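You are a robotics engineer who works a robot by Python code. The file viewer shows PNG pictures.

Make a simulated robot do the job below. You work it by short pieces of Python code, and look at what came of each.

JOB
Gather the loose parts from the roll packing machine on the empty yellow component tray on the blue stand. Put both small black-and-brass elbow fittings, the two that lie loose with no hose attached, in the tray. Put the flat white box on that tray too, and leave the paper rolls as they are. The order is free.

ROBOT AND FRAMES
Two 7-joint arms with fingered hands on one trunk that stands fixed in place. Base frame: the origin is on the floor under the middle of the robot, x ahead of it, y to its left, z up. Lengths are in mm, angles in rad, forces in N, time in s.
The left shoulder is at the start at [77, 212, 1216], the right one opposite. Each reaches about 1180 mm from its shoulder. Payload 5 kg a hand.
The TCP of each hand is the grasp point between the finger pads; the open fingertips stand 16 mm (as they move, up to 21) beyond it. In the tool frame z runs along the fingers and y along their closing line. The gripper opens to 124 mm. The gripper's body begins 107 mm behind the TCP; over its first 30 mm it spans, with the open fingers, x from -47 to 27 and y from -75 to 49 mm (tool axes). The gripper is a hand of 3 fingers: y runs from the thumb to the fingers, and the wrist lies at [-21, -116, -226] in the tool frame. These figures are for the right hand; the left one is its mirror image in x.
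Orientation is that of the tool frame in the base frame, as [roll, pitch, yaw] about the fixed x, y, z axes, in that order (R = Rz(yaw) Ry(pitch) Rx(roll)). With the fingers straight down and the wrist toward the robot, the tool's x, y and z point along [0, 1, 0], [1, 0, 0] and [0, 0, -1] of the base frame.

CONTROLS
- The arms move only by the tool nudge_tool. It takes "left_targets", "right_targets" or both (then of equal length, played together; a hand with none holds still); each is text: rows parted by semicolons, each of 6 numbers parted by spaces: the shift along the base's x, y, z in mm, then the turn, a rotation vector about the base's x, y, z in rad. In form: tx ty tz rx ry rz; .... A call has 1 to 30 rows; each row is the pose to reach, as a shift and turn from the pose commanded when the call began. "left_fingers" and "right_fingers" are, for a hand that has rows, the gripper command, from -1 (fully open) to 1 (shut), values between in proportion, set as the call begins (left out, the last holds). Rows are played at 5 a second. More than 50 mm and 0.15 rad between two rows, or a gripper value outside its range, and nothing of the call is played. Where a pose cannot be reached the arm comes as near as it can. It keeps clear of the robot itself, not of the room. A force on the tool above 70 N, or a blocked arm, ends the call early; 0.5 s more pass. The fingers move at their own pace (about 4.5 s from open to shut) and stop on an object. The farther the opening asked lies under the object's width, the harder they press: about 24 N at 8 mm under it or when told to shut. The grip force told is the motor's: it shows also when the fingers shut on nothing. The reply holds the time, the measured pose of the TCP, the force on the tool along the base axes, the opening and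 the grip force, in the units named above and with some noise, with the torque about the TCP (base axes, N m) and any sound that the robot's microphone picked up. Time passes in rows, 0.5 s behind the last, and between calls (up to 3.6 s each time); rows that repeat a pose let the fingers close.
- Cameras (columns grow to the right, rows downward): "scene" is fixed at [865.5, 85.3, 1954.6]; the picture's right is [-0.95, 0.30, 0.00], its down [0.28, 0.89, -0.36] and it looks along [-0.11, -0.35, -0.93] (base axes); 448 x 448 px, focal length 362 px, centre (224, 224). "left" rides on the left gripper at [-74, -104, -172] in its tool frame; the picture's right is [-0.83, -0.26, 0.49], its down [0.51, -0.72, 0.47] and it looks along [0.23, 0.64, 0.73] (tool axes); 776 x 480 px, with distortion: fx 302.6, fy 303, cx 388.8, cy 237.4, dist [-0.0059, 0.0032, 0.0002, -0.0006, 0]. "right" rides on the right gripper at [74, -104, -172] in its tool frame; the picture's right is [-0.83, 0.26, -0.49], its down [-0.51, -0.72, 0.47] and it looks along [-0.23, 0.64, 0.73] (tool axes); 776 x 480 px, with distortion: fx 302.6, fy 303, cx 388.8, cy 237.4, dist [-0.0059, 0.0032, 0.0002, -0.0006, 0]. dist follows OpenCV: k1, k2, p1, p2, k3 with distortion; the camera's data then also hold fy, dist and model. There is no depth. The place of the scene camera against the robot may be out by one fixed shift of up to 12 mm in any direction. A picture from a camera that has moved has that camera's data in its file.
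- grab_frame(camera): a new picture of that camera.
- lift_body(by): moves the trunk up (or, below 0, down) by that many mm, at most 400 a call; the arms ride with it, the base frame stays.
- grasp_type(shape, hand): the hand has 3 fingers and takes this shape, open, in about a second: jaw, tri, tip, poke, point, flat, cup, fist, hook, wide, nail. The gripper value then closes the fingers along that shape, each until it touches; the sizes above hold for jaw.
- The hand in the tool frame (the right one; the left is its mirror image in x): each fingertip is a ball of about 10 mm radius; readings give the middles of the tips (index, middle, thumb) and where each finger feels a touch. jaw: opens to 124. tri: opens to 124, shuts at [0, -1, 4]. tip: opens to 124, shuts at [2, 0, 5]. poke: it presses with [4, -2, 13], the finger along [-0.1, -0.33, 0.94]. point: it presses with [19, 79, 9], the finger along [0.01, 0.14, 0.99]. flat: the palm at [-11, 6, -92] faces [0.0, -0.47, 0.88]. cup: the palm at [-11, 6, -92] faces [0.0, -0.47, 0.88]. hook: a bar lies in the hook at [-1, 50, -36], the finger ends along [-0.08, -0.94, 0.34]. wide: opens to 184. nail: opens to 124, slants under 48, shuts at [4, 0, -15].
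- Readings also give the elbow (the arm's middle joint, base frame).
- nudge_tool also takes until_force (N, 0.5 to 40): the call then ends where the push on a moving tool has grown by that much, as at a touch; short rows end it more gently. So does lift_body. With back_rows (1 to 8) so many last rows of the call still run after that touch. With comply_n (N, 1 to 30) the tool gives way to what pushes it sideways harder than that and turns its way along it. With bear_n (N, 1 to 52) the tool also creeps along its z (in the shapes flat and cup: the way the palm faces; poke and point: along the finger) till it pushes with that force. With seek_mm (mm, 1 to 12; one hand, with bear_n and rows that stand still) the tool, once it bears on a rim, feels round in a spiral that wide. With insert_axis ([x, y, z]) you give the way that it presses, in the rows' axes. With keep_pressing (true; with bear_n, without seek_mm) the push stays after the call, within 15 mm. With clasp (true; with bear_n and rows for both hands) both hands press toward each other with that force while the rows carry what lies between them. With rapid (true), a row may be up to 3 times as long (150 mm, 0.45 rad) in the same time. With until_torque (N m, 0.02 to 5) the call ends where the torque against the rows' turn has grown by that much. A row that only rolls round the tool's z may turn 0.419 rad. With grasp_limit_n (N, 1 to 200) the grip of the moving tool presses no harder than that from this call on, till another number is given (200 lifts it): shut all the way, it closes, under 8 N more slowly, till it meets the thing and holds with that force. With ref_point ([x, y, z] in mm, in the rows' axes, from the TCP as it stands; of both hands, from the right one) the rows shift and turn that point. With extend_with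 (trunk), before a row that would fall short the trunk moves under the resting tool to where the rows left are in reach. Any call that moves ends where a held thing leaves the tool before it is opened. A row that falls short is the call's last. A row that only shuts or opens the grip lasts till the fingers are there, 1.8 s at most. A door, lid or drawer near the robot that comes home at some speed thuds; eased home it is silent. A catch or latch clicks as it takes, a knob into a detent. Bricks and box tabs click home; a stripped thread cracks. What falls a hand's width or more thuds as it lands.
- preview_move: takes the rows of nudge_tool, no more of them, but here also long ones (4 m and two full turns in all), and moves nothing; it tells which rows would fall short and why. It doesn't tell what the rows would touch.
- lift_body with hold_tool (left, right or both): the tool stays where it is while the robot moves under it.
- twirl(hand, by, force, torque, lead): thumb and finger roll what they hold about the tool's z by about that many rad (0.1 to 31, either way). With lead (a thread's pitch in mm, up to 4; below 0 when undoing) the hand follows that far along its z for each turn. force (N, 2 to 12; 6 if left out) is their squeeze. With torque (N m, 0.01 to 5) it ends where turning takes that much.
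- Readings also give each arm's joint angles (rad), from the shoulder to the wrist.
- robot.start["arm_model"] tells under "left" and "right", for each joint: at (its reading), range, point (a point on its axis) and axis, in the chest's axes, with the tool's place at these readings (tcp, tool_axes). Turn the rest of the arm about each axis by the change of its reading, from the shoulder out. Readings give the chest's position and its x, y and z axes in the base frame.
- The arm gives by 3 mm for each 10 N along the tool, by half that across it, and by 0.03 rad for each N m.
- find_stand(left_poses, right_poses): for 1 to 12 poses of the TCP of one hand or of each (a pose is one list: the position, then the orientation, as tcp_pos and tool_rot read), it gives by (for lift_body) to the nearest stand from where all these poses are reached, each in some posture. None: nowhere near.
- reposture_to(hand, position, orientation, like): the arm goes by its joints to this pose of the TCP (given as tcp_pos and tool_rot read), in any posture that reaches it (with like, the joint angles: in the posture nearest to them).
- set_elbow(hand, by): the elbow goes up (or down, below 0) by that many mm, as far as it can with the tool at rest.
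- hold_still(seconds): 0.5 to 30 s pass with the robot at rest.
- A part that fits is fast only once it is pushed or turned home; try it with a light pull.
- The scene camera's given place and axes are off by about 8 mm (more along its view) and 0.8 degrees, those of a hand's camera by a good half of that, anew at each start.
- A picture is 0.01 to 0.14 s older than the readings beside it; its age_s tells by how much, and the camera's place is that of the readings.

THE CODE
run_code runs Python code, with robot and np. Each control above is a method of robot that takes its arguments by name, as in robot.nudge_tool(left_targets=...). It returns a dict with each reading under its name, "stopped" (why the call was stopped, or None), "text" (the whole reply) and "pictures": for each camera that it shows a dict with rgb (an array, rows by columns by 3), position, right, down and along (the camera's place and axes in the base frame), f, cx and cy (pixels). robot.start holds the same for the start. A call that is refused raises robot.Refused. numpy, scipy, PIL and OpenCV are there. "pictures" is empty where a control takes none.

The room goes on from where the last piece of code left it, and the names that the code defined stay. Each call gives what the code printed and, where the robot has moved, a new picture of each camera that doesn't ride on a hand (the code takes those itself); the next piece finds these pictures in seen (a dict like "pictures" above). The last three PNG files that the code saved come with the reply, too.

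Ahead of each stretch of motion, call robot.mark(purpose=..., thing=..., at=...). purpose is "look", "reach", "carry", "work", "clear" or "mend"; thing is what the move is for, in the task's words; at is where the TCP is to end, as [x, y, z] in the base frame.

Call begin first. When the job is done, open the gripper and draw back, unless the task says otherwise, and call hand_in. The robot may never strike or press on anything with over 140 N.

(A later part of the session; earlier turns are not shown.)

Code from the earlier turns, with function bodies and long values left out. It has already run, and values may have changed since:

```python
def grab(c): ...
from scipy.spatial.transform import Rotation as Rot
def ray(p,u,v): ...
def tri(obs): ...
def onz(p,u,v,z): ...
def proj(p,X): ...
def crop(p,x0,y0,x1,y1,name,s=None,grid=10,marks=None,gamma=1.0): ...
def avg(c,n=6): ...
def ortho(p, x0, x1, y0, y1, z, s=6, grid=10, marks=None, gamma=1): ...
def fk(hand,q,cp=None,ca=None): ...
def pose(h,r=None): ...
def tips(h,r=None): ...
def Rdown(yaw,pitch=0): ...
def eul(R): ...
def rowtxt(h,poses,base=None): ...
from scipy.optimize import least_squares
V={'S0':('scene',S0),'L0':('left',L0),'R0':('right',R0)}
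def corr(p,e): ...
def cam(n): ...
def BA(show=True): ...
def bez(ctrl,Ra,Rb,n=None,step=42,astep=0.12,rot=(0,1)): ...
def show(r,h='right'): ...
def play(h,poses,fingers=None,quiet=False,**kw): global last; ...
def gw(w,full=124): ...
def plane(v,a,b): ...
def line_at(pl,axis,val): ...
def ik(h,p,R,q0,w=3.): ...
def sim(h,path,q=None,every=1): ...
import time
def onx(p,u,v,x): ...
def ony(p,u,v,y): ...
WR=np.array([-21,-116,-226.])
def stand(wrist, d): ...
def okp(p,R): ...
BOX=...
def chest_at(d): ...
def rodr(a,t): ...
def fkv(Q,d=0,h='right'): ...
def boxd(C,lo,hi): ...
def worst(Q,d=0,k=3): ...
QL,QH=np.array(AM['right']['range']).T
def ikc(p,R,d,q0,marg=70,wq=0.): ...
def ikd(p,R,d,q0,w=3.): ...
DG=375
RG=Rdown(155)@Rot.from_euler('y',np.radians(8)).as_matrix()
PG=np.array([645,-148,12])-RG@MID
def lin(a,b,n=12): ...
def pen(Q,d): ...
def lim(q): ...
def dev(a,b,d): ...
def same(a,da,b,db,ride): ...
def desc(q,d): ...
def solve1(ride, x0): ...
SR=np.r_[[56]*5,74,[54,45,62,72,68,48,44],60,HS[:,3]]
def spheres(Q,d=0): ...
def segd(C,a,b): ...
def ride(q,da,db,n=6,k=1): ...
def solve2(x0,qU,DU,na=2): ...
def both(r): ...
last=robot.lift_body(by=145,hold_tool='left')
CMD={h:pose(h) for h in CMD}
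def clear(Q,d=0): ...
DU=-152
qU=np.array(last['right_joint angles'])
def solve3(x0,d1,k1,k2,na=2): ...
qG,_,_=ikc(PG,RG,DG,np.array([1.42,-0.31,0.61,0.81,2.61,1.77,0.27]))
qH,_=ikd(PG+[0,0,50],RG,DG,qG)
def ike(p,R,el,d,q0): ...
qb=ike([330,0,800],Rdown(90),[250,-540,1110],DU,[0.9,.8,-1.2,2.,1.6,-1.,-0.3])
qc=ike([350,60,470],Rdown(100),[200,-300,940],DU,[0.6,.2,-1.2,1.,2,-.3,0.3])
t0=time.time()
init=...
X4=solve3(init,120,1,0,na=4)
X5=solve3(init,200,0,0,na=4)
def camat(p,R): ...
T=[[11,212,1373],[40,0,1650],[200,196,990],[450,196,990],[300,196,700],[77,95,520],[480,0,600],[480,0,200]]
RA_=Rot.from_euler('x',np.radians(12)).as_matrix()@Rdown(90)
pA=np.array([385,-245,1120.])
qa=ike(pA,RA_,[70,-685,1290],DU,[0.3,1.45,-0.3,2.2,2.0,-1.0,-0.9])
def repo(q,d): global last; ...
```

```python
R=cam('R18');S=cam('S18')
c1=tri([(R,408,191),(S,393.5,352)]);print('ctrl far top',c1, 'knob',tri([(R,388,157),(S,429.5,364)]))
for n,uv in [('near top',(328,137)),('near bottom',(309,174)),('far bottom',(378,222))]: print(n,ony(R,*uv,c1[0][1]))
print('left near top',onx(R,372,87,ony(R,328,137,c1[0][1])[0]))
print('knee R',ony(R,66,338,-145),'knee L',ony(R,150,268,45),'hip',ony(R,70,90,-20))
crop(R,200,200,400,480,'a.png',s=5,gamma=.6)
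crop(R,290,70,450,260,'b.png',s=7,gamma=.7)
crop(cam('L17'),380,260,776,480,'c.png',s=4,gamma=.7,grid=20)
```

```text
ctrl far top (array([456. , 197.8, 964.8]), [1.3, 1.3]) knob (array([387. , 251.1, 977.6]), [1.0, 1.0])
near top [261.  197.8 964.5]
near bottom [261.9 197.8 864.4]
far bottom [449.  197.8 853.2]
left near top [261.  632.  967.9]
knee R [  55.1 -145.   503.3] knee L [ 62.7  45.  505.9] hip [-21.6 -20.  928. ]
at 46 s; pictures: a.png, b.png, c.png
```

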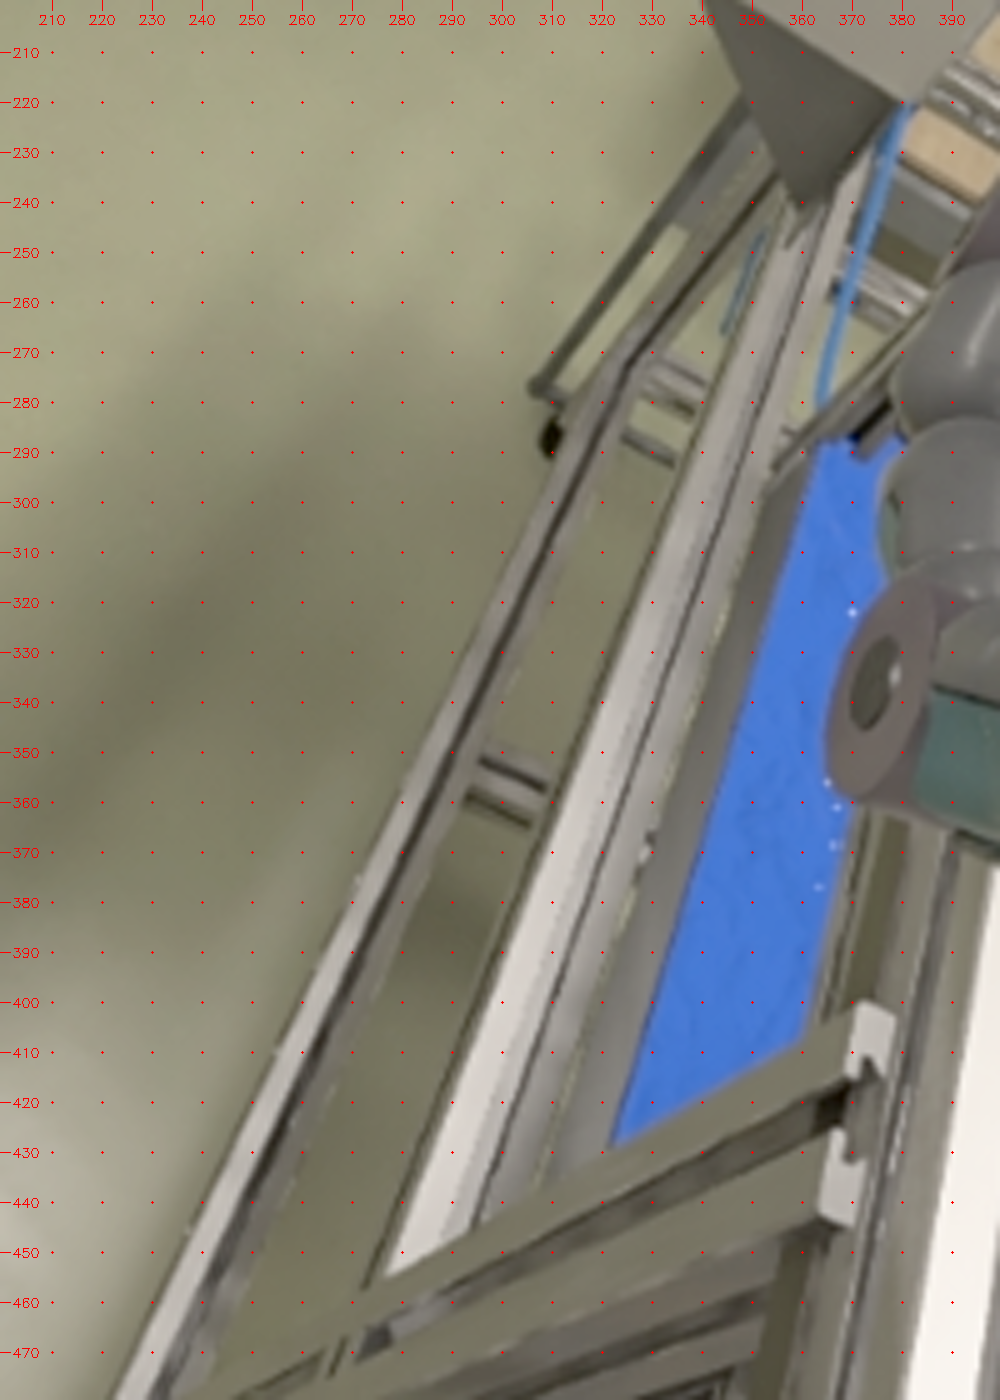

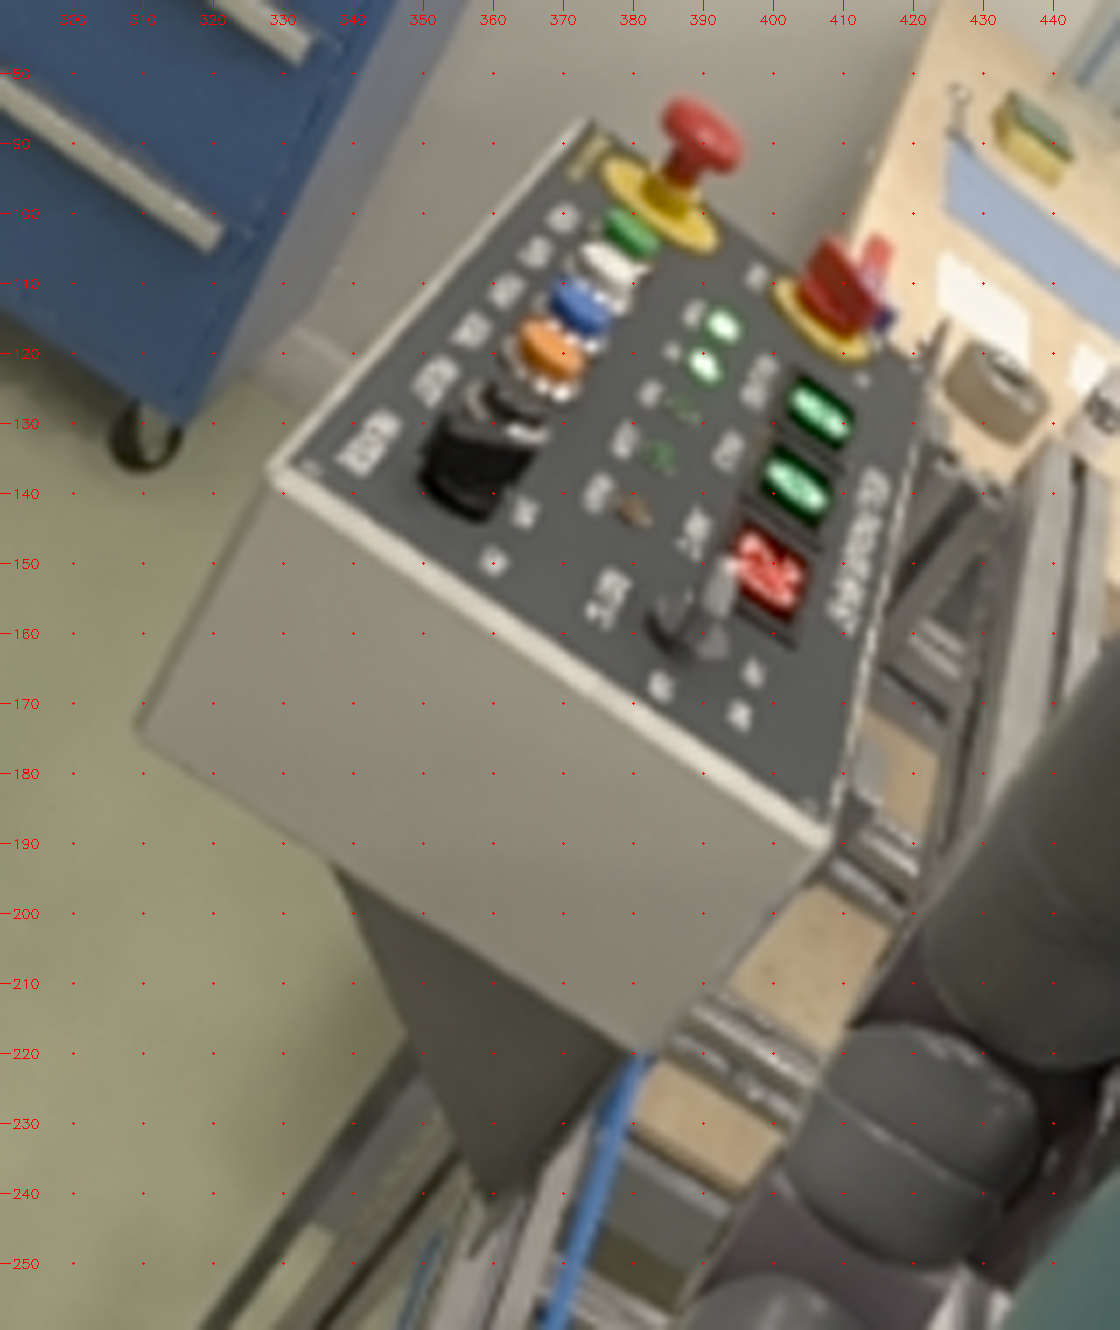

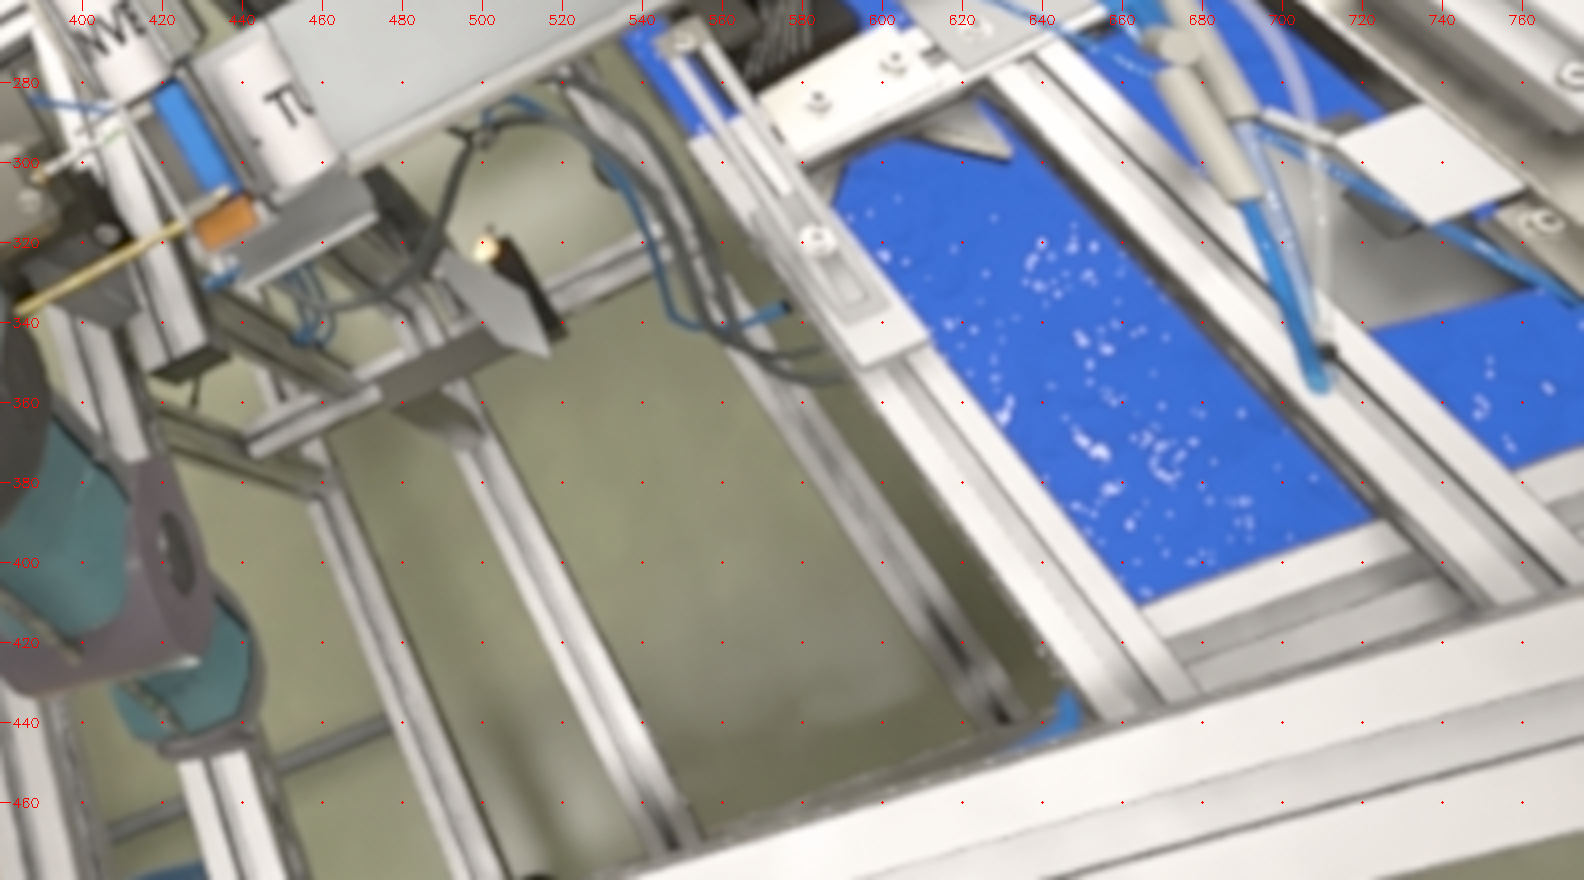

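```python
# low rail: near top edge
print('low near-top',line_at([plane('R18',(319,280),(229,479)),plane('S0',(322.5,370),(351,446))],1,300))
print('low far-top/bottom', [onx(R,243,466,x) for x in (500,511,520)],[onx(R,295,350,x) for x in (500,511,520)])
print('low near-bottom',[onx(R,222,479,x) for x in (460,471,480)],[onx(R,290,335,x) for x in (460,471,480)])
print('mid near-top',line_at([plane('R18',(277,453),(353,262)),plane('S0',(348,361),(387,447))],1,100))
print('mid near-top',[onx(R,277,453,x) for x in (460,471,480)],'bottom',[onx(R,271,458,x) for x in (460,471,480)])
print('mid far-top',line_at([plane('R18',(305,440),(352,305)),plane('S0',(341,364),(375,447))],1,100))
print('cross',line_at([plane('R18',(295,351),(309,357)),plane('L17',(560,338),(632,440))],0,560),[onz(R,302,354,z) for z in (160,200,240)],[onz(cam('L17'),620,423,z) for z in (160,200,240)])
print('leg top',onz(R,371,399,945),onz(R,363,441,945),[onx(R,280,453,x) for x in (460,471)],[onx(R,240,476,x) for x in (460,471)])
print('gusset',ony(R,360,242,240),ony(R,336,192,240))
print('far long rail',[onz(cam('L17'),530,327,z) for z in (160,200,600)])
print('foot L',onz(R,310,288,10))
# self-collision probe of head with the left hand (nothing moves)
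def pv(p,Rr,h='left'):
    t=robot.preview_move(**{h+'_targets':rowtxt(h,[(np.array(p,float),Rr)],CMD[h])})['text'].split('\n')[0];return t
Rb=Rot.from_euler('x',np.radians(-80)).as_matrix()@Rdown(0)
for z in (1450,1550,1650,1750): print(z,pv([30,0,z],Rb))
```

```text
low near-top (array([475.4, 300. , 212.5]), array([0., 0.]))
low far-top/bottom [array([ 500. , -176.7,  206.2]), array([ 511. , -164.6,  141.2]), array([ 520. , -154.7,   88.1])] [array([500. , 163.1, 219.4]), array([511. , 196.1, 155.3]), array([520. , 223.2, 102.8])]
low near-bottom [array([ 460. , -219. ,  237.7]), array([ 471. , -206.8,  156.5]), array([ 480. , -196.8,   90. ])] [array([460. , 198.6, 231. ]), array([471. , 244.1, 149.3]), array([480. , 281.3,  82.4])]
mid near-top (array([478.7, 100. , 632.3]), array([0., 0.]))
mid near-top [array([ 460. , -237.3,  683. ]), array([ 471. , -226.5,  637.2]), array([ 480. , -217.7,  599.7])] bottom [array([ 460. , -239.9,  656.6]), array([ 471. , -229.3,  608.7]), array([ 480. , -220.6,  569.5])]
mid far-top (array([510. , 100. , 662.9]), array([ 0., -0.]))
cross (array([560. , 173.7, 195.9]), array([-0.,  0.])) [array([540.3, 191.2, 160. ]), array([532.4, 170.7, 200. ]), array([524.4, 150.2, 240. ])] [array([558.4, 171.4, 160. ]), array([558.4, 173.9, 200. ]), array([558.4, 176.5, 240. ])]
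leg top [ 475.  -224.7  945. ] [ 475.3 -265.7  945. ] [array([ 460. , -240.3,  701.3]), array([ 471. , -229.8,  656.9])] [array([ 460. , -239.6,  457.9]), array([ 471. , -229. ,  394.2])]
gusset [454.7 240.  735.9] [331.7 240.  832.6]
far long rail [array([924.2, 248.5, 160. ]), array([913. , 248.7, 200. ]), array([801.6, 250.4, 600. ])]
foot L [479.3 589.7  10. ]
1450 left hand would fall short: row 1 (row 1: joint 4 at its end (1 is at the shoulder); short by 444.0 mm and 0.855 rad; the last pose is in reach with the trunk moved by -250.0 mm; with extend_with the robot looks for a place from which the rows are in reach)
1550 left hand would fall short: row 1 (row 1: joint 4 at its end (1 is at the shoulder); short by 427.0 mm and 0.785 rad; the last pose is in reach with the trunk moved by -150.0 mm; with extend_with the robot looks for a place from which the rows are in reach)
1650 left hand would fall short: row 1 (row 1: joint 4 at its end (1 is at the shoulder); short by 385.0 mm and 0.681 rad; the last pose is in reach with the trunk moved by -50.0 mm; with extend_with the robot looks for a place from which the rows are in reach)
1750 left hand would fall short: row 1 (row 1: the arm would meet the robot's body; short by 212.0 mm and 0.349 rad; another posture of the arm reaches the last pose; with extend_with the robot looks for a place from which the rows are in reach)
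at 46 s; pictures: scene
```

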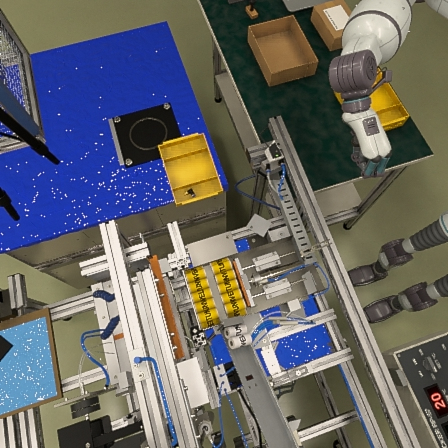

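```python
def Rzy(z,y):
    z=np.array(z,float)/np.linalg.norm(z);y=np.array(y,float);y-=z*(y@z);y/=np.linalg.norm(y);return np.array([np.cross(y,z),y,z]).T
xs=list(range(100,551,25));print('    ',''.join('%4d'%x for x in xs))
for z in range(1200,699,-50):
    row=''
    for x in xs:
        ok=any(okp([x,0,z],Rzy(dz,[0,1,0])) for dz in ([-1,0,0],[-1,0,-1],[-1,0,1],[-.2,0,-1]))
        row+='   .' if ok else '   X'
    print('%4d'%z,row)
print('cabinet',onz(R,310,131,30),onz(R,241,87,30),'wood table',onz(R,425,68,800),onz(R,410,105,800),onz(cam('L17'),283,370,800),onz(cam('L17'),283,478,800))
```

```text
100 125 150 175 200 225 250 275 300 325 350 375 400 425 450 475 500 525 550
code55:8: UserWarning: Gimbal lock detected. Setting third angle to zero since it is not possible to uniquely determine all angles.
  ok=any(okp([x,0,z],Rzy(dz,[0,1,0])) for dz in ([-1,0,0],[-1,0,-1],[-1,0,1],[-.2,0,-1]))
1200    .   .   .   .   .   .   .   .   .   .   .   .   .   .   .   .   .   .   .
1150    .   .   .   .   .   .   .   .   .   .   .   .   .   .   .   .   .   .   .
1100    X   X   X   X   X   X   X   .   .   .   .   .   .   .   .   .   .   .   .
1050    X   X   X   X   X   X   .   .   .   .   .   .   .   .   .   .   .   .   .
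1000    X   X   X   X   X   X   .   .   .   .   .   .   .   .   .   .   .   .   .
 950    X   X   X   X   X   X   .   .   .   .   .   .   .   .   .   .   .   .   .
 900    X   X   X   X   X   X   .   .   .   .   .   .   .   .   .   .   .   .   .
 850    X   X   X   .   .   .   .   .   .   .   .   .   .   .   .   .   .   .   .
 800    .   .   .   .   .   .   .   .   .   .   .   .   .   .   .   .   .   .   .
 750    .   .   .   .   .   .   .   .   .   .   .   .   .   .   .   .   .   .   .
 700    .   .   .   .   .   .   .   .   .   .   .   .   .   .   .   .   .   .   .
cabinet [ -64.6 1920.8   30. ] [-634.8 1895.8   30. ] wood table [ 446.7 2564.2  800. ] [ 436.3 1362.4  800. ] [931.1 905.9 800. ] [680.  920.2 800. ]
at 46 s; pictures: scene
```

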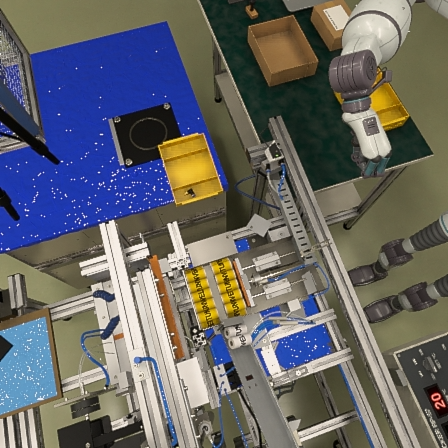

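```python
import warnings;warnings.filterwarnings('ignore')
w=np.array([500,-412,55.]);dd=w-[170,-212,819];dd/=np.linalg.norm(dd)
Rf=Rot.align_vectors([dd],[Rdown(0)@(-WR/np.linalg.norm(WR))])[0].as_matrix()@Rdown(0)
force=[float(v) for v in list(w-Rf@WR)+list(eul(Rf))]
def okp(p,R):
    t=robot.find_stand(right_poses=[force,[float(v) for v in list(p)+list(eul(R))]])['text']
    return '-400' in t
print(robot.find_stand(right_poses=[force])['text'])
xs=list(range(100,501,25));print('    ',''.join('%4d'%x for x in xs))
for z in range(1150,649,-50):
    print('%4d'%z,''.join('   .' if any(okp([x,0,z],Rzy(dz,[0,1,0])) for dz in ([-1,0,0.01],[-1,0,-1],[-1,0,1],[-.2,0,-1])) else '   X' for x in xs))
xs=list(range(50,351,25));print('    ',''.join('%4d'%x for x in xs))
for z in range(650,199,-50):
    print('%4d'%z,''.join('   .' if any(okp([x,-95,z],Rzy(dz,[0,1,0])) for dz in ([-1,0,0.01],[-1,0,-1],[-1,0,.5])) else '   X' for x in xs))
```

```text
by: None
      100 125 150 175 200 225 250 275 300 325 350 375 400 425 450 475 500
1150    X   X   X   X   X   X   X   X   X   X   X   X   X   X   X   X   X
1100    X   X   X   X   X   X   X   X   X   X   X   X   X   X   X   X   X
1050    X   X   X   X   X   X   X   X   X   X   X   X   X   X   X   X   X
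1000    X   X   X   X   X   X   X   X   X   X   X   X   X   X   X   X   X
 950    X   X   X   X   X   X   X   X   X   X   X   X   X   X   X   X   X
 900    X   X   X   X   X   X   X   X   X   X   X   X   X   X   X   X   X
 850    X   X   X   X   X   X   X   X   X   X   X   X   X   X   X   X   X
 800    X   X   X   X   X   X   X   X   X   X   X   X   X   X   X   X   X
 750    X   X   X   X   X   X   X   X   X   X   X   X   X   X   X   X   X
 700    X   X   X   X   X   X   X   X   X   X   X   X   X   X   X   X   X
 650    X   X   X   X   X   X   X   X   X   X   X   X   X   X   X   X   X
       50  75 100 125 150 175 200 225 250 275 300 325 350
 650    X   X   X   X   X   X   X   X   X   X   X   X   X
 600    X   X   X   X   X   X   X   X   X   X   X   X   X
 550    X   X   X   X   X   X   X   X   X   X   X   X   X
 500    X   X   X   X   X   X   X   X   X   X   X   X   X
 450    X   X   X   X   X   X   X   X   X   X   X   X   X
 400    X   X   X   X   X   X   X   X   X   X   X   X   X
 350    X   X   X   X   X   X   X   X   X   X   X   X   X
 300    X   X   X   X   X   X   X   X   X   X   X   X   X
 250    X   X   X   X   X   X   X   X   X   X   X   X   X
 200    X   X   X   X   X   X   X   X   X   X   X   X   X
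at 46 s; pictures: scene
```

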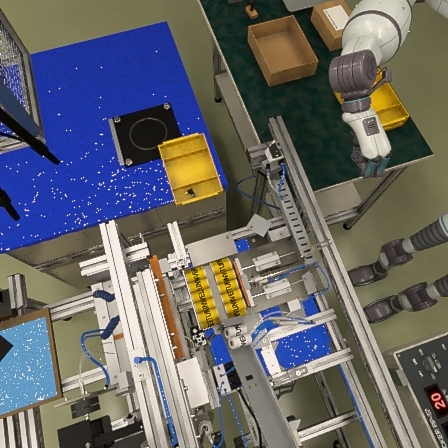

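```python
for z in (55,100,125,150,200,250,300):
    w=np.array([500,-412,z*1.]);f_=[float(v) for v in list(w-Rf@WR)+list(eul(Rf))];print(z,robot.find_stand(right_poses=[f_])['text'])
w=np.array([500,-412,125.]);force=[float(v) for v in list(w-Rf@WR)+list(eul(Rf))];key=robot.find_stand(right_poses=[force])['text']
def okp(p,R): return robot.find_stand(right_poses=[force,[float(v) for v in list(p)+list(eul(R))]])['text']==key
if 'None' not in key:
    xs=list(range(100,501,25));print('    ',''.join('%4d'%x for x in xs))
    for z in range(1200,699,-50):
        print('%4d'%z,''.join('   .' if any(okp([x,0,z],Rzy(dz,[0,1,0])) for dz in ([-1,0,0.01],[-1,0,-1],[-1,0,1],[-.2,0,-1])) else '   X' for x in xs))
    xs=list(range(50,351,25));print('    ',''.join('%4d'%x for x in xs))
    for z in range(650,199,-50):
        print('%4d'%z,''.join('   .' if any(okp([x,-95,z],Rzy(dz,[0,1,0])) for dz in ([-1,0,0.01],[-1,0,-1],[-1,0,.5])) else '   X' for x in xs))
```

```text
55 by: None
100 by: -500.0
125 by: -500.0
150 by: -500.0
200 by: -500.0
250 by: -500.0
300 by: -500.0
      100 125 150 175 200 225 250 275 300 325 350 375 400 425 450 475 500
1200    .   .   .   .   .   .   .   .   .   .   .   .   .   .   .   .   .
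1150    .   .   .   .   .   .   .   .   .   .   .   .   .   .   .   .   .
1100    X   X   X   X   X   X   X   .   .   .   .   .   .   .   .   .   .
1050    X   X   X   X   X   X   X   X   X   X   .   .   .   .   .   .   .
1000    X   X   X   X   X   X   X   X   X   X   .   .   .   .   .   .   .
 950    X   X   X   X   X   X   X   X   .   .   .   .   .   .   .   .   .
 900    X   X   X   X   X   X   X   X   .   .   .   .   .   .   .   .   .
 850    X   X   X   X   X   X   X   X   .   .   .   .   .   .   .   .   .
 800    X   X   X   X   X   X   X   .   .   .   .   .   .   .   .   .   .
 750    X   X   X   X   X   .   .   .   .   .   .   .   .   .   .   .   .
 700    X   .   .   .   .   .   .   .   .   .   .   .   .   .   .   .   .
       50  75 100 125 150 175 200 225 250 275 300 325 350
 650    X   X   X   .   .   .   .   .   .   .   .   .   .
 600    .   .   .   .   .   .   .   .   .   .   .   .   .
 550    X   .   .   .   .   .   .   .   .   .   .   .   .
 500    X   X   X   X   X   X   .   .   .   .   .   .   .
 450    X   X   X   X   X   X   X   X   .   .   .   .   .
 400    X   X   X   X   X   X   X   X   .   .   .   .   .
 350    X   X   X   X   X   X   X   .   .   .   .   .   .
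 300    X   X   X   X   X   X   .   .   .   .   .   .   .
 250    X   X   X   X   X   .   .   .   .   .   .   .   .
 200    X   X   X   X   .   .   .   .   .   .   .   .   .
at 46 s; pictures: scene
```

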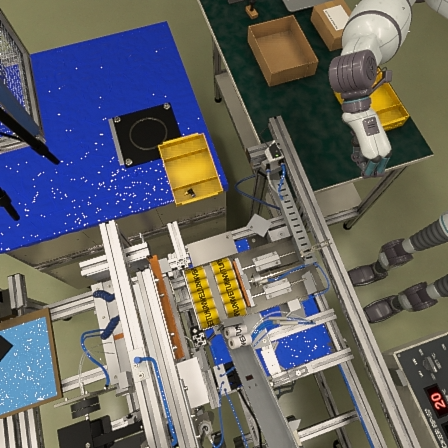

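```python
BOX.update({'ctrl':([258,195,850],[465,700,1000]),'gusset':([330,230,700],[465,700,860]),'cross':([500,148,150],[900,195,205]),'farrail':([888,-280,150],[940,600,205]),'leg1':([468,-272,0],[514,-226,950]),'lowrail':([468,-255,150],[514,900,207]),'machine':([468,-300,592],[930,900,960]),'unknown':([-500,540,0],[1000,900,1000])})
BN=list(BOX);BL=np.array([BOX[k][0] for k in BN],float);BH=np.array([BOX[k][1] for k in BN],float);ON=BN+['torso','thigh','shin','head','lthigh','lshin']
MARG=np.array([70]*len(BN)+[45]*6);MARG[BN.index('unknown')]=20
TP=[8.8,21,29,44,56]
def clear(Q,d=0):
    C=spheres(Q,d);D=boxd(C,BL,BH)-SR[:,None]
    D[:,-4:-2,BN.index('floor')]+=100;D[:,-9:-4,BN.index('floor')]+=50
    cp,ax=chest_at(d);hip=cp-455*ax[2];knee=np.array([np.interp(d,[-152,0,200,411],[62,115,150,166]),-95,np.interp(d,[-152,0,411],[503,475,405])]);m=np.array([1,-1,1])
    B_=np.stack([segd(C,hip,cp)-115,segd(C,hip+[0,-95,0],knee)-62,segd(C,knee,[-30,-95,80])-64,segd(C,cp,cp+200*ax[2])-90,segd(C,hip+[0,95,0],knee*m)-62,segd(C,knee*m,[-30,95,80])-64],-1)-SR[:,None]
    B_[:,:2]+=40
    return np.concatenate([D,B_],-1)
DG=365
qG,_,_=ikc(PG,RG,DG,np.array([1.42,-0.31,0.61,0.81,2.61,1.77,0.27]),marg=60);qH,_=ikd(PG+[0,0,40],RG,DG,qG)
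print(desc(qG,DG),worst(qG,DG,5));print(desc(qH,DG),worst(qH,DG,5))
qU=np.array(last['right_joint angles'])
t0=time.time()
i4=X4[1:].copy();i5=X5[1:].copy()
R_={}
for key,x,d1,k1,k2 in (('a',i4,100,1,0),('b',i5,200,0,0),('c',i5,230,0,1)):
    R_[key]=solve3(x.ravel(),d1,k1,k2,na=3)
print(time.time()-t0)
```

```text
[ 1.4  -0.3   0.61  0.79  2.61  1.76  0.28] tcp [ 645. -146.   -4.] z [-0.06 -0.13 -0.99] el [395. -90. 443.] wr [ 772. -147.  217.] ['farrail/wrist@0:56', 'lowrail/fa2@0:64', 'floor/h2@0:67', 'leg1/fa2@0:70', 'shin/ua4@0:72']
[ 1.36 -0.35  0.59  0.96  2.59  1.87  0.23] tcp [ 645. -146.   36.] z [-0.06 -0.13 -0.99] el [377. -66. 441.] wr [ 772. -147.  257.] ['shin/ua4@0:59', 'thigh/ua4@0:61', 'farrail/wrist@0:66', 'lowrail/fa3@0:77', 'leg1/fa2@0:78']
d1 100 1 0 cost 2353
  -152 [ 0.8   0.85 -1.46  2.23  1.65 -0.89 -0.28] tcp [166.  17. 895.] z [-0.67  0.11 -0.74] el [ 222. -548. 1103.] wr [ 326. -122. 1036.] ['toprail/wrist@19:69', 'machine/wrist@20:92', 'duct2/wrist@18:92'] [45.  0.]
  -152 [ 0.88  0.21 -2.11  1.25  1.36 -0.21  0.43] tcp [231. 161. 492.] z [-0.63  0.16 -0.76] el [ 313. -284. 1007.] wr [318.  22. 687.] ['ctrl/h6@6:67', 'table/fa2@12:68', 'bin/elbow@10:68'] [25.  0.]
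  -152 [ 0.74 -0.07 -2.29  0.71  1.36  0.63  1.18] tcp [333. 307. 501.] z [-0.35  0.84 -0.4 ] el [ 256. -152.  965.] wr [305.  68. 584.] ['machine/h3@24:64', 'gusset/h10@24:69', 'toprail/elbow@0:76'] [31. 26.]
  100 [ 1.17  0.01 -2.22  0.93  1.5   0.62  0.86] tcp [333. 307. 248.] z [-0.35  0.85 -0.4 ] el [ 327. -191.  689.] wr [306.  68. 331.] ['shin/fa3@0:63', 'thigh/fa3@0:65', 'table/ua4@0:65'] [0. 0.]
  100 [ 1.01 -0.05 -1.54  1.    2.19  1.11  1.22] tcp [622. 253. 393.] z [0.86 0.49 0.14] el [ 275. -152.  669.] wr [375. 214. 441.] ['lshin/fa4@10:61', 'shin/fa3@0:63', 'lthigh/fa4@10:63'] [80.  0.]
  365 [ 1.21  0.09 -1.37  1.81  2.29  1.41  0.59] tcp [622. 253. 392.] z [0.86 0.48 0.14] el [ 300. -219.  384.] wr [375. 214. 440.] ['shin/fa0@0:47', 'thigh/fa0@0:49', 'lshin/fa3@0:58'] [0. 0.]
  365 [ 1.28 -0.1  -0.58  1.36  2.3   1.77  0.61] tcp [ 836. -101.  313.] z [ 0.8  -0.57 -0.19] el [ 350. -147.  407.] wr [720.  96. 426.] ['shin/ua4@24:44', 'thigh/ua4@24:46', 'lshin/fa3@0:58'] [64.  0.]
  365 [ 1.36 -0.35  0.59  0.96  2.59  1.87  0.23] tcp [ 645. -146.   36.] z [-0.06 -0.13 -0.99] el [377. -66. 441.] wr [ 772. -147.  257.] ['shin/ua4@7:41', 'thigh/ua4@7:43', 'farrail/h5@11:60'] [99.  0.]
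d1 200 0 0 cost 2866
  -152 [ 0.87  0.75 -1.59  2.22  1.86 -1.01  0.14] tcp [ 84.  29. 947.] z [-0.95 -0.05 -0.32] el [ 256. -512. 1089.] wr [ 303.  -76. 1024.] ['torso/h9@24:44', 'toprail/wrist@18:68', 'duct2/wrist@16:91'] [54.  0.]
  -152 [ 0.82  0.24 -2.13  1.29  2.18 -0.24  1.2 ] tcp [174. 207. 540.] z [-0.54  0.84 -0.08] el [ 288. -298.  991.] wr [261.   7. 670.] ['torso/h9@0:44', 'lshin/h7@22:61', 'lthigh/h7@22:63'] [51.  0.]
  -152 [ 0.55 -0.06 -1.89  1.09  2.56  0.93  1.91] tcp [357. 309. 556.] z [ 0.9   0.43 -0.07] el [ 185. -148.  931.] wr [158. 221. 688.] ['lthigh/fa4@24:50', 'lshin/h7@0:65', 'gusset/h4@24:65'] [45.  0.]
  200 [ 1.14  0.01 -1.77  2.04  2.68  1.66  1.35] tcp [357. 310. 555.] z [ 0.9   0.43 -0.06] el [ 293. -181.  561.] wr [158. 222. 687.] ['lthigh/fa3@0:54', 'lshin/fa3@0:61', 'shin/fa0@0:62'] [0. 0.]
  200 [ 1.17  0.01 -1.52  1.35  2.62  1.51  1.23] tcp [617. 197. 347.] z [ 0.99  0.1  -0.05] el [ 318. -180.  572.] wr [391. 241. 455.] ['lshin/fa3@9:41', 'lthigh/fa3@9:43', 'shin/fa0@0:62'] [30.  0.]
  365 [ 1.24  0.03 -1.36  1.77  2.5   1.75  0.89] tcp [618. 197. 346.] z [ 0.99  0.1  -0.05] el [ 315. -191.  389.] wr [391. 241. 454.] ['shin/elbow@0:43', 'thigh/elbow@0:45', 'lshin/fa3@0:68'] [0. 0.]
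  365 [ 1.28 -0.11 -0.54  1.38  2.38  1.77  0.69] tcp [836. -97. 314.] z [ 0.77 -0.59 -0.23] el [ 353. -141.  409.] wr [728.  91. 447.] ['shin/elbow@0:43', 'thigh/elbow@0:45', 'machine/wrist@12:68'] [51.  0.]
  365 [ 1.36 -0.35  0.59  0.96  2.59  1.87  0.23] tcp [ 645. -146.   36.] z [-0.06 -0.13 -0.99] el [377. -66. 441.] wr [ 772. -147.  257.] ['shin/ua4@6:42', 'thigh/ua4@6:44', 'farrail/h5@11:61'] [95.  0.]
d1 230 0 1 cost 3746
  -152 [ 0.88  0.84 -1.54  2.23  1.51 -0.88  0.33] tcp [175.  25. 891.] z [-0.8   0.12 -0.58] el [ 242. -544. 1114.] wr [ 328. -116. 1038.] ['toprail/wrist@20:68', 'duct2/wrist@18:91', 'machine/wrist@20:91'] [42.  0.]
  -152 [ 0.83  0.21 -2.1   1.24  1.96 -0.17  1.34] tcp [223. 225. 527.] z [-0.51  0.85 -0.17] el [ 293. -281.  991.] wr [286.  24. 669.] ['table/fa1@16:65', 'ctrl/h6@6:66', 'toprail/wrist@4:69'] [39.  0.]
  -152 [ 0.46 -0.06 -1.67  0.95  2.51  0.77  1.99] tcp [396. 270. 505.] z [ 0.95  0.28 -0.16] el [ 153. -150.  919.] wr [202. 203. 656.] ['lthigh/fa4@24:61', 'gusset/h0@17:67', 'torso/ua2@24:68'] [79.  0.]
  230 [ 1.12  0.07 -1.66  2.07  2.72  1.64  1.47] tcp [396. 270. 504.] z [ 0.95  0.28 -0.15] el [ 282. -212.  524.] wr [202. 204. 654.] ['shin/fa0@0:43', 'thigh/fa0@0:45', 'lshin/fa3@0:47'] [0. 0.]
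  230 [ 1.25 -0.14 -1.55  1.29  2.27  1.59  1.46] tcp [643. 279. 464.] z [0.93 0.02 0.38] el [ 341. -108.  560.] wr [393. 324. 477.] ['lshin/fa3@6:37', 'lthigh/fa3@6:39', 'shin/fa0@0:43'] [17.  1.]
  365 [ 1.32 -0.14 -1.52  1.33  2.2   1.6   1.42] tcp [643. 279. 330.] z [0.93 0.02 0.38] el [ 342. -112.  411.] wr [393. 324. 344.] ['shin/elbow@0:42', 'thigh/elbow@0:44', 'lowrail/h3@0:47'] [0. 0.]
  365 [ 1.32 -0.16 -0.47  1.32  2.26  1.76  0.89] tcp [ 852. -117.  346.] z [ 0.67 -0.73 -0.1 ] el [ 371. -120.  422.] wr [760.  89. 462.] ['shin/elbow@0:42', 'thigh/elbow@0:44', 'lowrail/h3@0:47'] [63.  0.]
  365 [ 1.36 -0.35  0.59  0.96  2.59  1.87  0.23] tcp [ 645. -146.   36.] z [-0.06 -0.13 -0.99] el [377. -66. 441.] wr [ 772. -147.  257.] ['shin/ua4@7:50', 'thigh/ua4@7:52', 'farrail/h5@12:63'] [86.  0.]
40.11471366882324
at 46 s; pictures: none, as the robot has not moved
```

```python
def solve4(x0,drop,na=3):
    def f(x):
        X=x.reshape(-1,7);A=[qU]+list(X[:na]);g,h=X[na:];b=A[-1];r=[]
        for u,v in zip(A[:-1],A[1:]): r+=[.7*pen(lin(u,v,14),DU),16*(v-u),np.maximum(0,np.array(dev(u,v,DU))-[160,20])]
        for u,v,d in ((g,h,DG),(h,qH,DG)): r+=[.7*pen(lin(u,v,8),d),20*(v-u)]
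        r+=[pen(b+(g-b)*t,DU+(DG-DU)*t) for t in (.33,.66)]
        r+=[same(b,DU,g,DG,drop/(DG-DU)),30*(g-b)]+[lim(q) for q in X]+[[100*max(0,.6-q[5]) for q in (b,g,h)]]
        return np.concatenate(r)
    n=len(x0)//7
    s=least_squares(f,x0,bounds=(np.tile(QL,n)+.02,np.tile(QH,n)-.02),max_nfev=80);X=s.x.reshape(-1,7);A=[qU]+list(X[:na]);g,h=X[na:]
    print('drop',drop,'cost',round(s.cost))
    for u,v,d in [(u,v,DU) for u,v in zip(A[:-1],A[1:])]+[(g,g,DG),(g,h,DG),(h,qH,DG)]: print(' ',d,desc(v,d),worst(lin(u,v,25),d),np.round(dev(u,v,d)))
    o=ride(A[-1],DU,DU+drop,3);o+=ride(o[-1][0],DU+drop,DG,6,0)
    for q,d in o[2::2]: print('    sim',round(d),desc(q,d),worst(q,d))
    return X
xb=R_['b'][[0,1,2,5,6]].copy()
R_['d']=solve4(xb.ravel(),140);R_['e']=solve4(xb.ravel(),200)
def ikl(p,R,d,q0,w=3.):
    def f(q):
        a,B_,_,_=fkv(q,d,'left');return np.r_[a[0]-p,300*Rot.from_matrix(B_[0]@R.T).as_rotvec(),w*(q-q0)]
    s=least_squares(f,np.clip(q0,QL+.031,QH-.031),bounds=(QL+.03,QH-.03));return s.x,np.linalg.norm(s.fun[:6])
for PL2,yaw in (([100,950,1300],75),([0,1000,1250],90)):
    q=np.array(last['left_joint angles']);pl_=bez([CMD['left'][0],[560,800,1300],PL2],CMD['left'][1],Rdown(yaw))
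    for i,(p,R) in enumerate(pl_):
        q,e=ikl(p,R,DU,q)
        if i%6==5 or i==len(pl_)-1: print(p.round(),q.round(2),round(e),fkv(q,DU,'left')[2][0,[3,5]].round().tolist())
    for d in np.linspace(DU,DG,9)[1:]:
        q,e=ikl(p-[0,0,min(d-DU,170)],R,d,q)
    print('  low',q.round(2),round(e),fkv(q,DG,'left')[2][0,[1,3,5]].round().tolist())
```

```text
drop 140 cost 5765
  -152 [ 0.91  0.53 -1.81  2.18  1.69 -0.65 -0.48] tcp [ 38. 135. 893.] z [-0.7   0.13 -0.7 ] el [ 300. -426. 1055.] wr [233.   8. 996.] ['torso/h5@24:43', 'lthigh/h9@24:43', 'toprail/wrist@14:64'] [94.  0.]
  -152 [ 0.51 -0.08 -2.09  0.46  2.31  0.09  0.62] tcp [246. 190. 320.] z [-0.3   0.75 -0.59] el [ 159. -141.  922.] wr [220.  37. 521.] ['lshin/h4@16:41', 'lthigh/h9@1:43', 'torso/h5@0:43'] [93.  0.]
  -152 [ 0.4  -0.15 -1.19  0.63  2.3   0.75  1.29] tcp [516. 160. 465.] z [ 0.93  0.3  -0.21] el [ 140. -109.  923.] wr [308. 158. 611.] ['machine/h4@24:38', 'torso/ua2@24:40', 'lshin/wrist@3:42'] [73.  0.]
  365 [ 1.3   0.21 -1.56  2.03  2.73  1.8   0.92] tcp [519. 162. 326.] z [ 0.93  0.3  -0.22] el [ 332. -277.  400.] wr [310. 160. 472.] ['lshin/fa4@0:36', 'lthigh/fa4@0:38', 'shin/fa2@0:42'] [0. 0.]
  365 [ 1.23 -0.01 -0.8   1.49  2.57  1.78  0.69] tcp [778. -16. 270.] z [ 0.88 -0.37 -0.31] el [ 326. -181.  394.] wr [637. 134. 419.] ['lshin/fa4@0:36', 'lthigh/fa4@0:38', 'shin/fa2@0:42'] [52.  0.]
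  365 [ 1.36 -0.35  0.59  0.96  2.59  1.87  0.23] tcp [ 645. -146.   36.] z [-0.06 -0.13 -0.99] el [377. -66. 441.] wr [ 772. -147.  257.] ['shin/ua4@10:37', 'thigh/ua4@10:39', 'farrail/h5@12:61'] [137.   0.]
    sim -12 [ 0.61 -0.08 -1.15  0.81  2.24  0.82  1.22] tcp [516. 160. 325.] z [ 0.93  0.3  -0.21] el [ 148. -139.  759.] wr [308. 158. 471.] ['lshin/fa4@0:34', 'lthigh/fa4@0:36', 'thigh/fa2@0:62']
    sim 114 [ 0.64  0.07 -1.1   1.38  2.37  1.06  0.87] tcp [516. 160. 325.] z [ 0.93  0.3  -0.21] el [ 115. -213.  619.] wr [308. 158. 471.] ['thigh/fa1@0:-12', 'shin/fa2@0:-11', 'lshin/fa4@0:2']
    sim 239 [ 0.69  0.11 -1.07  1.75  2.39  1.26  0.64] tcp [516. 160. 325.] z [ 0.93  0.3  -0.21] el [  97. -231.  493.] wr [308. 158. 471.] ['shin/fa1@0:-77', 'thigh/fa1@0:-76', 'lshin/fa4@0:-20']
    sim 365 [ 0.75  0.07 -1.07  2.04  2.36  1.45  0.43] tcp [516. 160. 325.] z [ 0.93  0.3  -0.21] el [  90. -214.  369.] wr [308. 158. 471.] ['shin/fa1@0:-91', 'thigh/fa1@0:-72', 'lshin/fa3@0:-36']
drop 200 cost 7780
  -152 [ 0.89  0.63 -1.8   2.18  2.   -0.55 -0.62] tcp [ 52. 124. 918.] z [-0.81  0.25 -0.53] el [ 279. -467. 1068.] wr [242. -35. 978.] ['torso/h5@24:39', 'lthigh/h9@24:59', 'toprail/wrist@14:62'] [84.  0.]
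  -152 [ 0.69  0.14 -2.09  1.12  2.63 -0.17  0.78] tcp [159. 260. 502.] z [-0.41  0.91 -0.04] el [ 241. -250.  954.] wr [218.  45. 624.] ['torso/h5@0:39', 'lshin/h2@24:42', 'lthigh/h2@24:44'] [35.  0.]
  -152 [ 0.63  0.02 -1.81  1.22  2.74  0.87  1.81] tcp [418. 285. 578.] z [ 0.9   0.41 -0.14] el [ 224. -188.  944.] wr [230. 198. 727.] ['gusset/h1@24:23', 'lshin/h2@0:42', 'lthigh/h2@0:44'] [47.  0.]
  365 [ 1.34  0.07 -1.69  2.1   2.82  1.64  1.38] tcp [422. 286. 382.] z [ 0.9   0.41 -0.15] el [ 347. -209.  401.] wr [236. 199. 533.] ['lshin/fa4@0:0', 'lthigh/fa4@0:1', 'shin/fa2@0:40'] [0. 0.]
  365 [ 1.24 -0.02 -0.81  1.34  2.39  1.77  0.87] tcp [781. -54. 257.] z [ 0.85 -0.52 -0.11] el [ 329. -176.  395.] wr [644. 134. 360.] ['lshin/fa4@0:0', 'lthigh/fa4@0:1', 'shin/fa2@0:40'] [93.  0.]
  365 [ 1.36 -0.35  0.59  0.96  2.59  1.87  0.23] tcp [ 645. -146.   36.] z [-0.06 -0.13 -0.99] el [377. -66. 441.] wr [ 772. -147.  257.] ['shin/ua4@10:38', 'thigh/ua4@10:40', 'farrail/h5@11:65'] [123.   0.]
    sim 48 [ 0.9   0.06 -1.73  1.32  2.62  0.94  1.73] tcp [418. 285. 378.] z [ 0.9   0.41 -0.14] el [ 238. -206.  710.] wr [230. 198. 527.] ['lshin/fa4@0:19', 'lthigh/fa4@0:21', 'table/ua4@0:47']
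    sim 154 [ 1.02  0.13 -1.68  1.64  2.68  1.15  1.55] tcp [418. 285. 378.] z [ 0.9   0.41 -0.14] el [ 259. -238.  601.] wr [230. 198. 527.] ['lshin/fa4@0:2', 'lthigh/fa4@0:4', 'table/ua3@0:32']
    sim 259 [ 1.11  0.14 -1.64  1.89  2.71  1.36  1.39] tcp [418. 285. 378.] z [ 0.9   0.41 -0.14] el [ 272. -242.  490.] wr [230. 198. 527.] ['lshin/fa4@0:-13', 'lthigh/fa4@0:-11', 'shin/fa2@0:8']
    sim 365 [ 1.19  0.08 -1.6   2.1   2.71  1.57  1.24] tcp [418. 285. 378.] z [ 0.9   0.41 -0.14] el [ 281. -217.  379.] wr [230. 198. 527.] ['lshin/fa4@0:-25', 'lthigh/fa4@0:-23', 'shin/fa1@0:1']
[ 599.  517. 1297.] [ 1.78  1.46 -1.3   1.96 -1.9   1.42 -2.36] 0 [[100.0, 682.0, 1388.0], [483.0, 504.0, 1523.0]]
[ 470.  719. 1299.] [ 1.79  1.78 -1.29  1.9  -1.92  1.43 -2.39] 0 [[-53.0, 687.0, 1379.0], [365.0, 666.0, 1524.0]]
[ 283.  869. 1300.] [ 1.8   2.07 -1.28  1.82 -1.95  1.45 -2.43] 0 [[-188.0, 648.0, 1368.0], [204.0, 783.0, 1525.0]]
[ 100.  950. 1300.] [ 1.81  2.29 -1.26  1.73 -1.99  1.46 -2.46] 0 [[-277.0, 594.0, 1359.0], [49.0, 844.0, 1526.0]]
  low [ 1.84  2.47 -0.62  1.1  -1.44  1.57 -2.91] 0 [[162.0, 211.0, 843.0], [-105.0, 527.0, 1087.0], [49.0, 844.0, 1356.0]]
[ 594.  522. 1294.] [ 1.78  1.47 -1.3   1.97 -1.91  1.42 -2.33] 0 [[95.0, 683.0, 1387.0], [478.0, 504.0, 1520.0]]
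[ 453.  724. 1287.] [ 1.78  1.81 -1.31  1.93 -1.94  1.43 -2.33] 0 [[-70.0, 684.0, 1379.0], [352.0, 663.0, 1512.0]]
[ 260.  878. 1272.] [ 1.79  2.12 -1.33  1.85 -1.99  1.42 -2.33] 0 [[-208.0, 638.0, 1368.0], [190.0, 783.0, 1498.0]]
[  39.  986. 1253.] [ 1.8   2.35 -1.35  1.68 -2.06  1.4  -2.34] 0 [[-299.0, 577.0, 1359.0], [10.0, 872.0, 1479.0]]
[   0. 1000. 1250.] [ 1.8   2.38 -1.35  1.64 -2.07  1.39 -2.34] 0 [[-309.0, 568.0, 1358.0], [-21.0, 884.0, 1476.0]]
  low [ 1.88  2.5  -0.83  1.03 -1.49  1.48 -2.83] 0 [[162.0, 211.0, 843.0], [-123.0, 518.0, 1078.0], [-21.0, 884.0, 1306.0]]
at 46 s; pictures: none, as the robot has not moved
```

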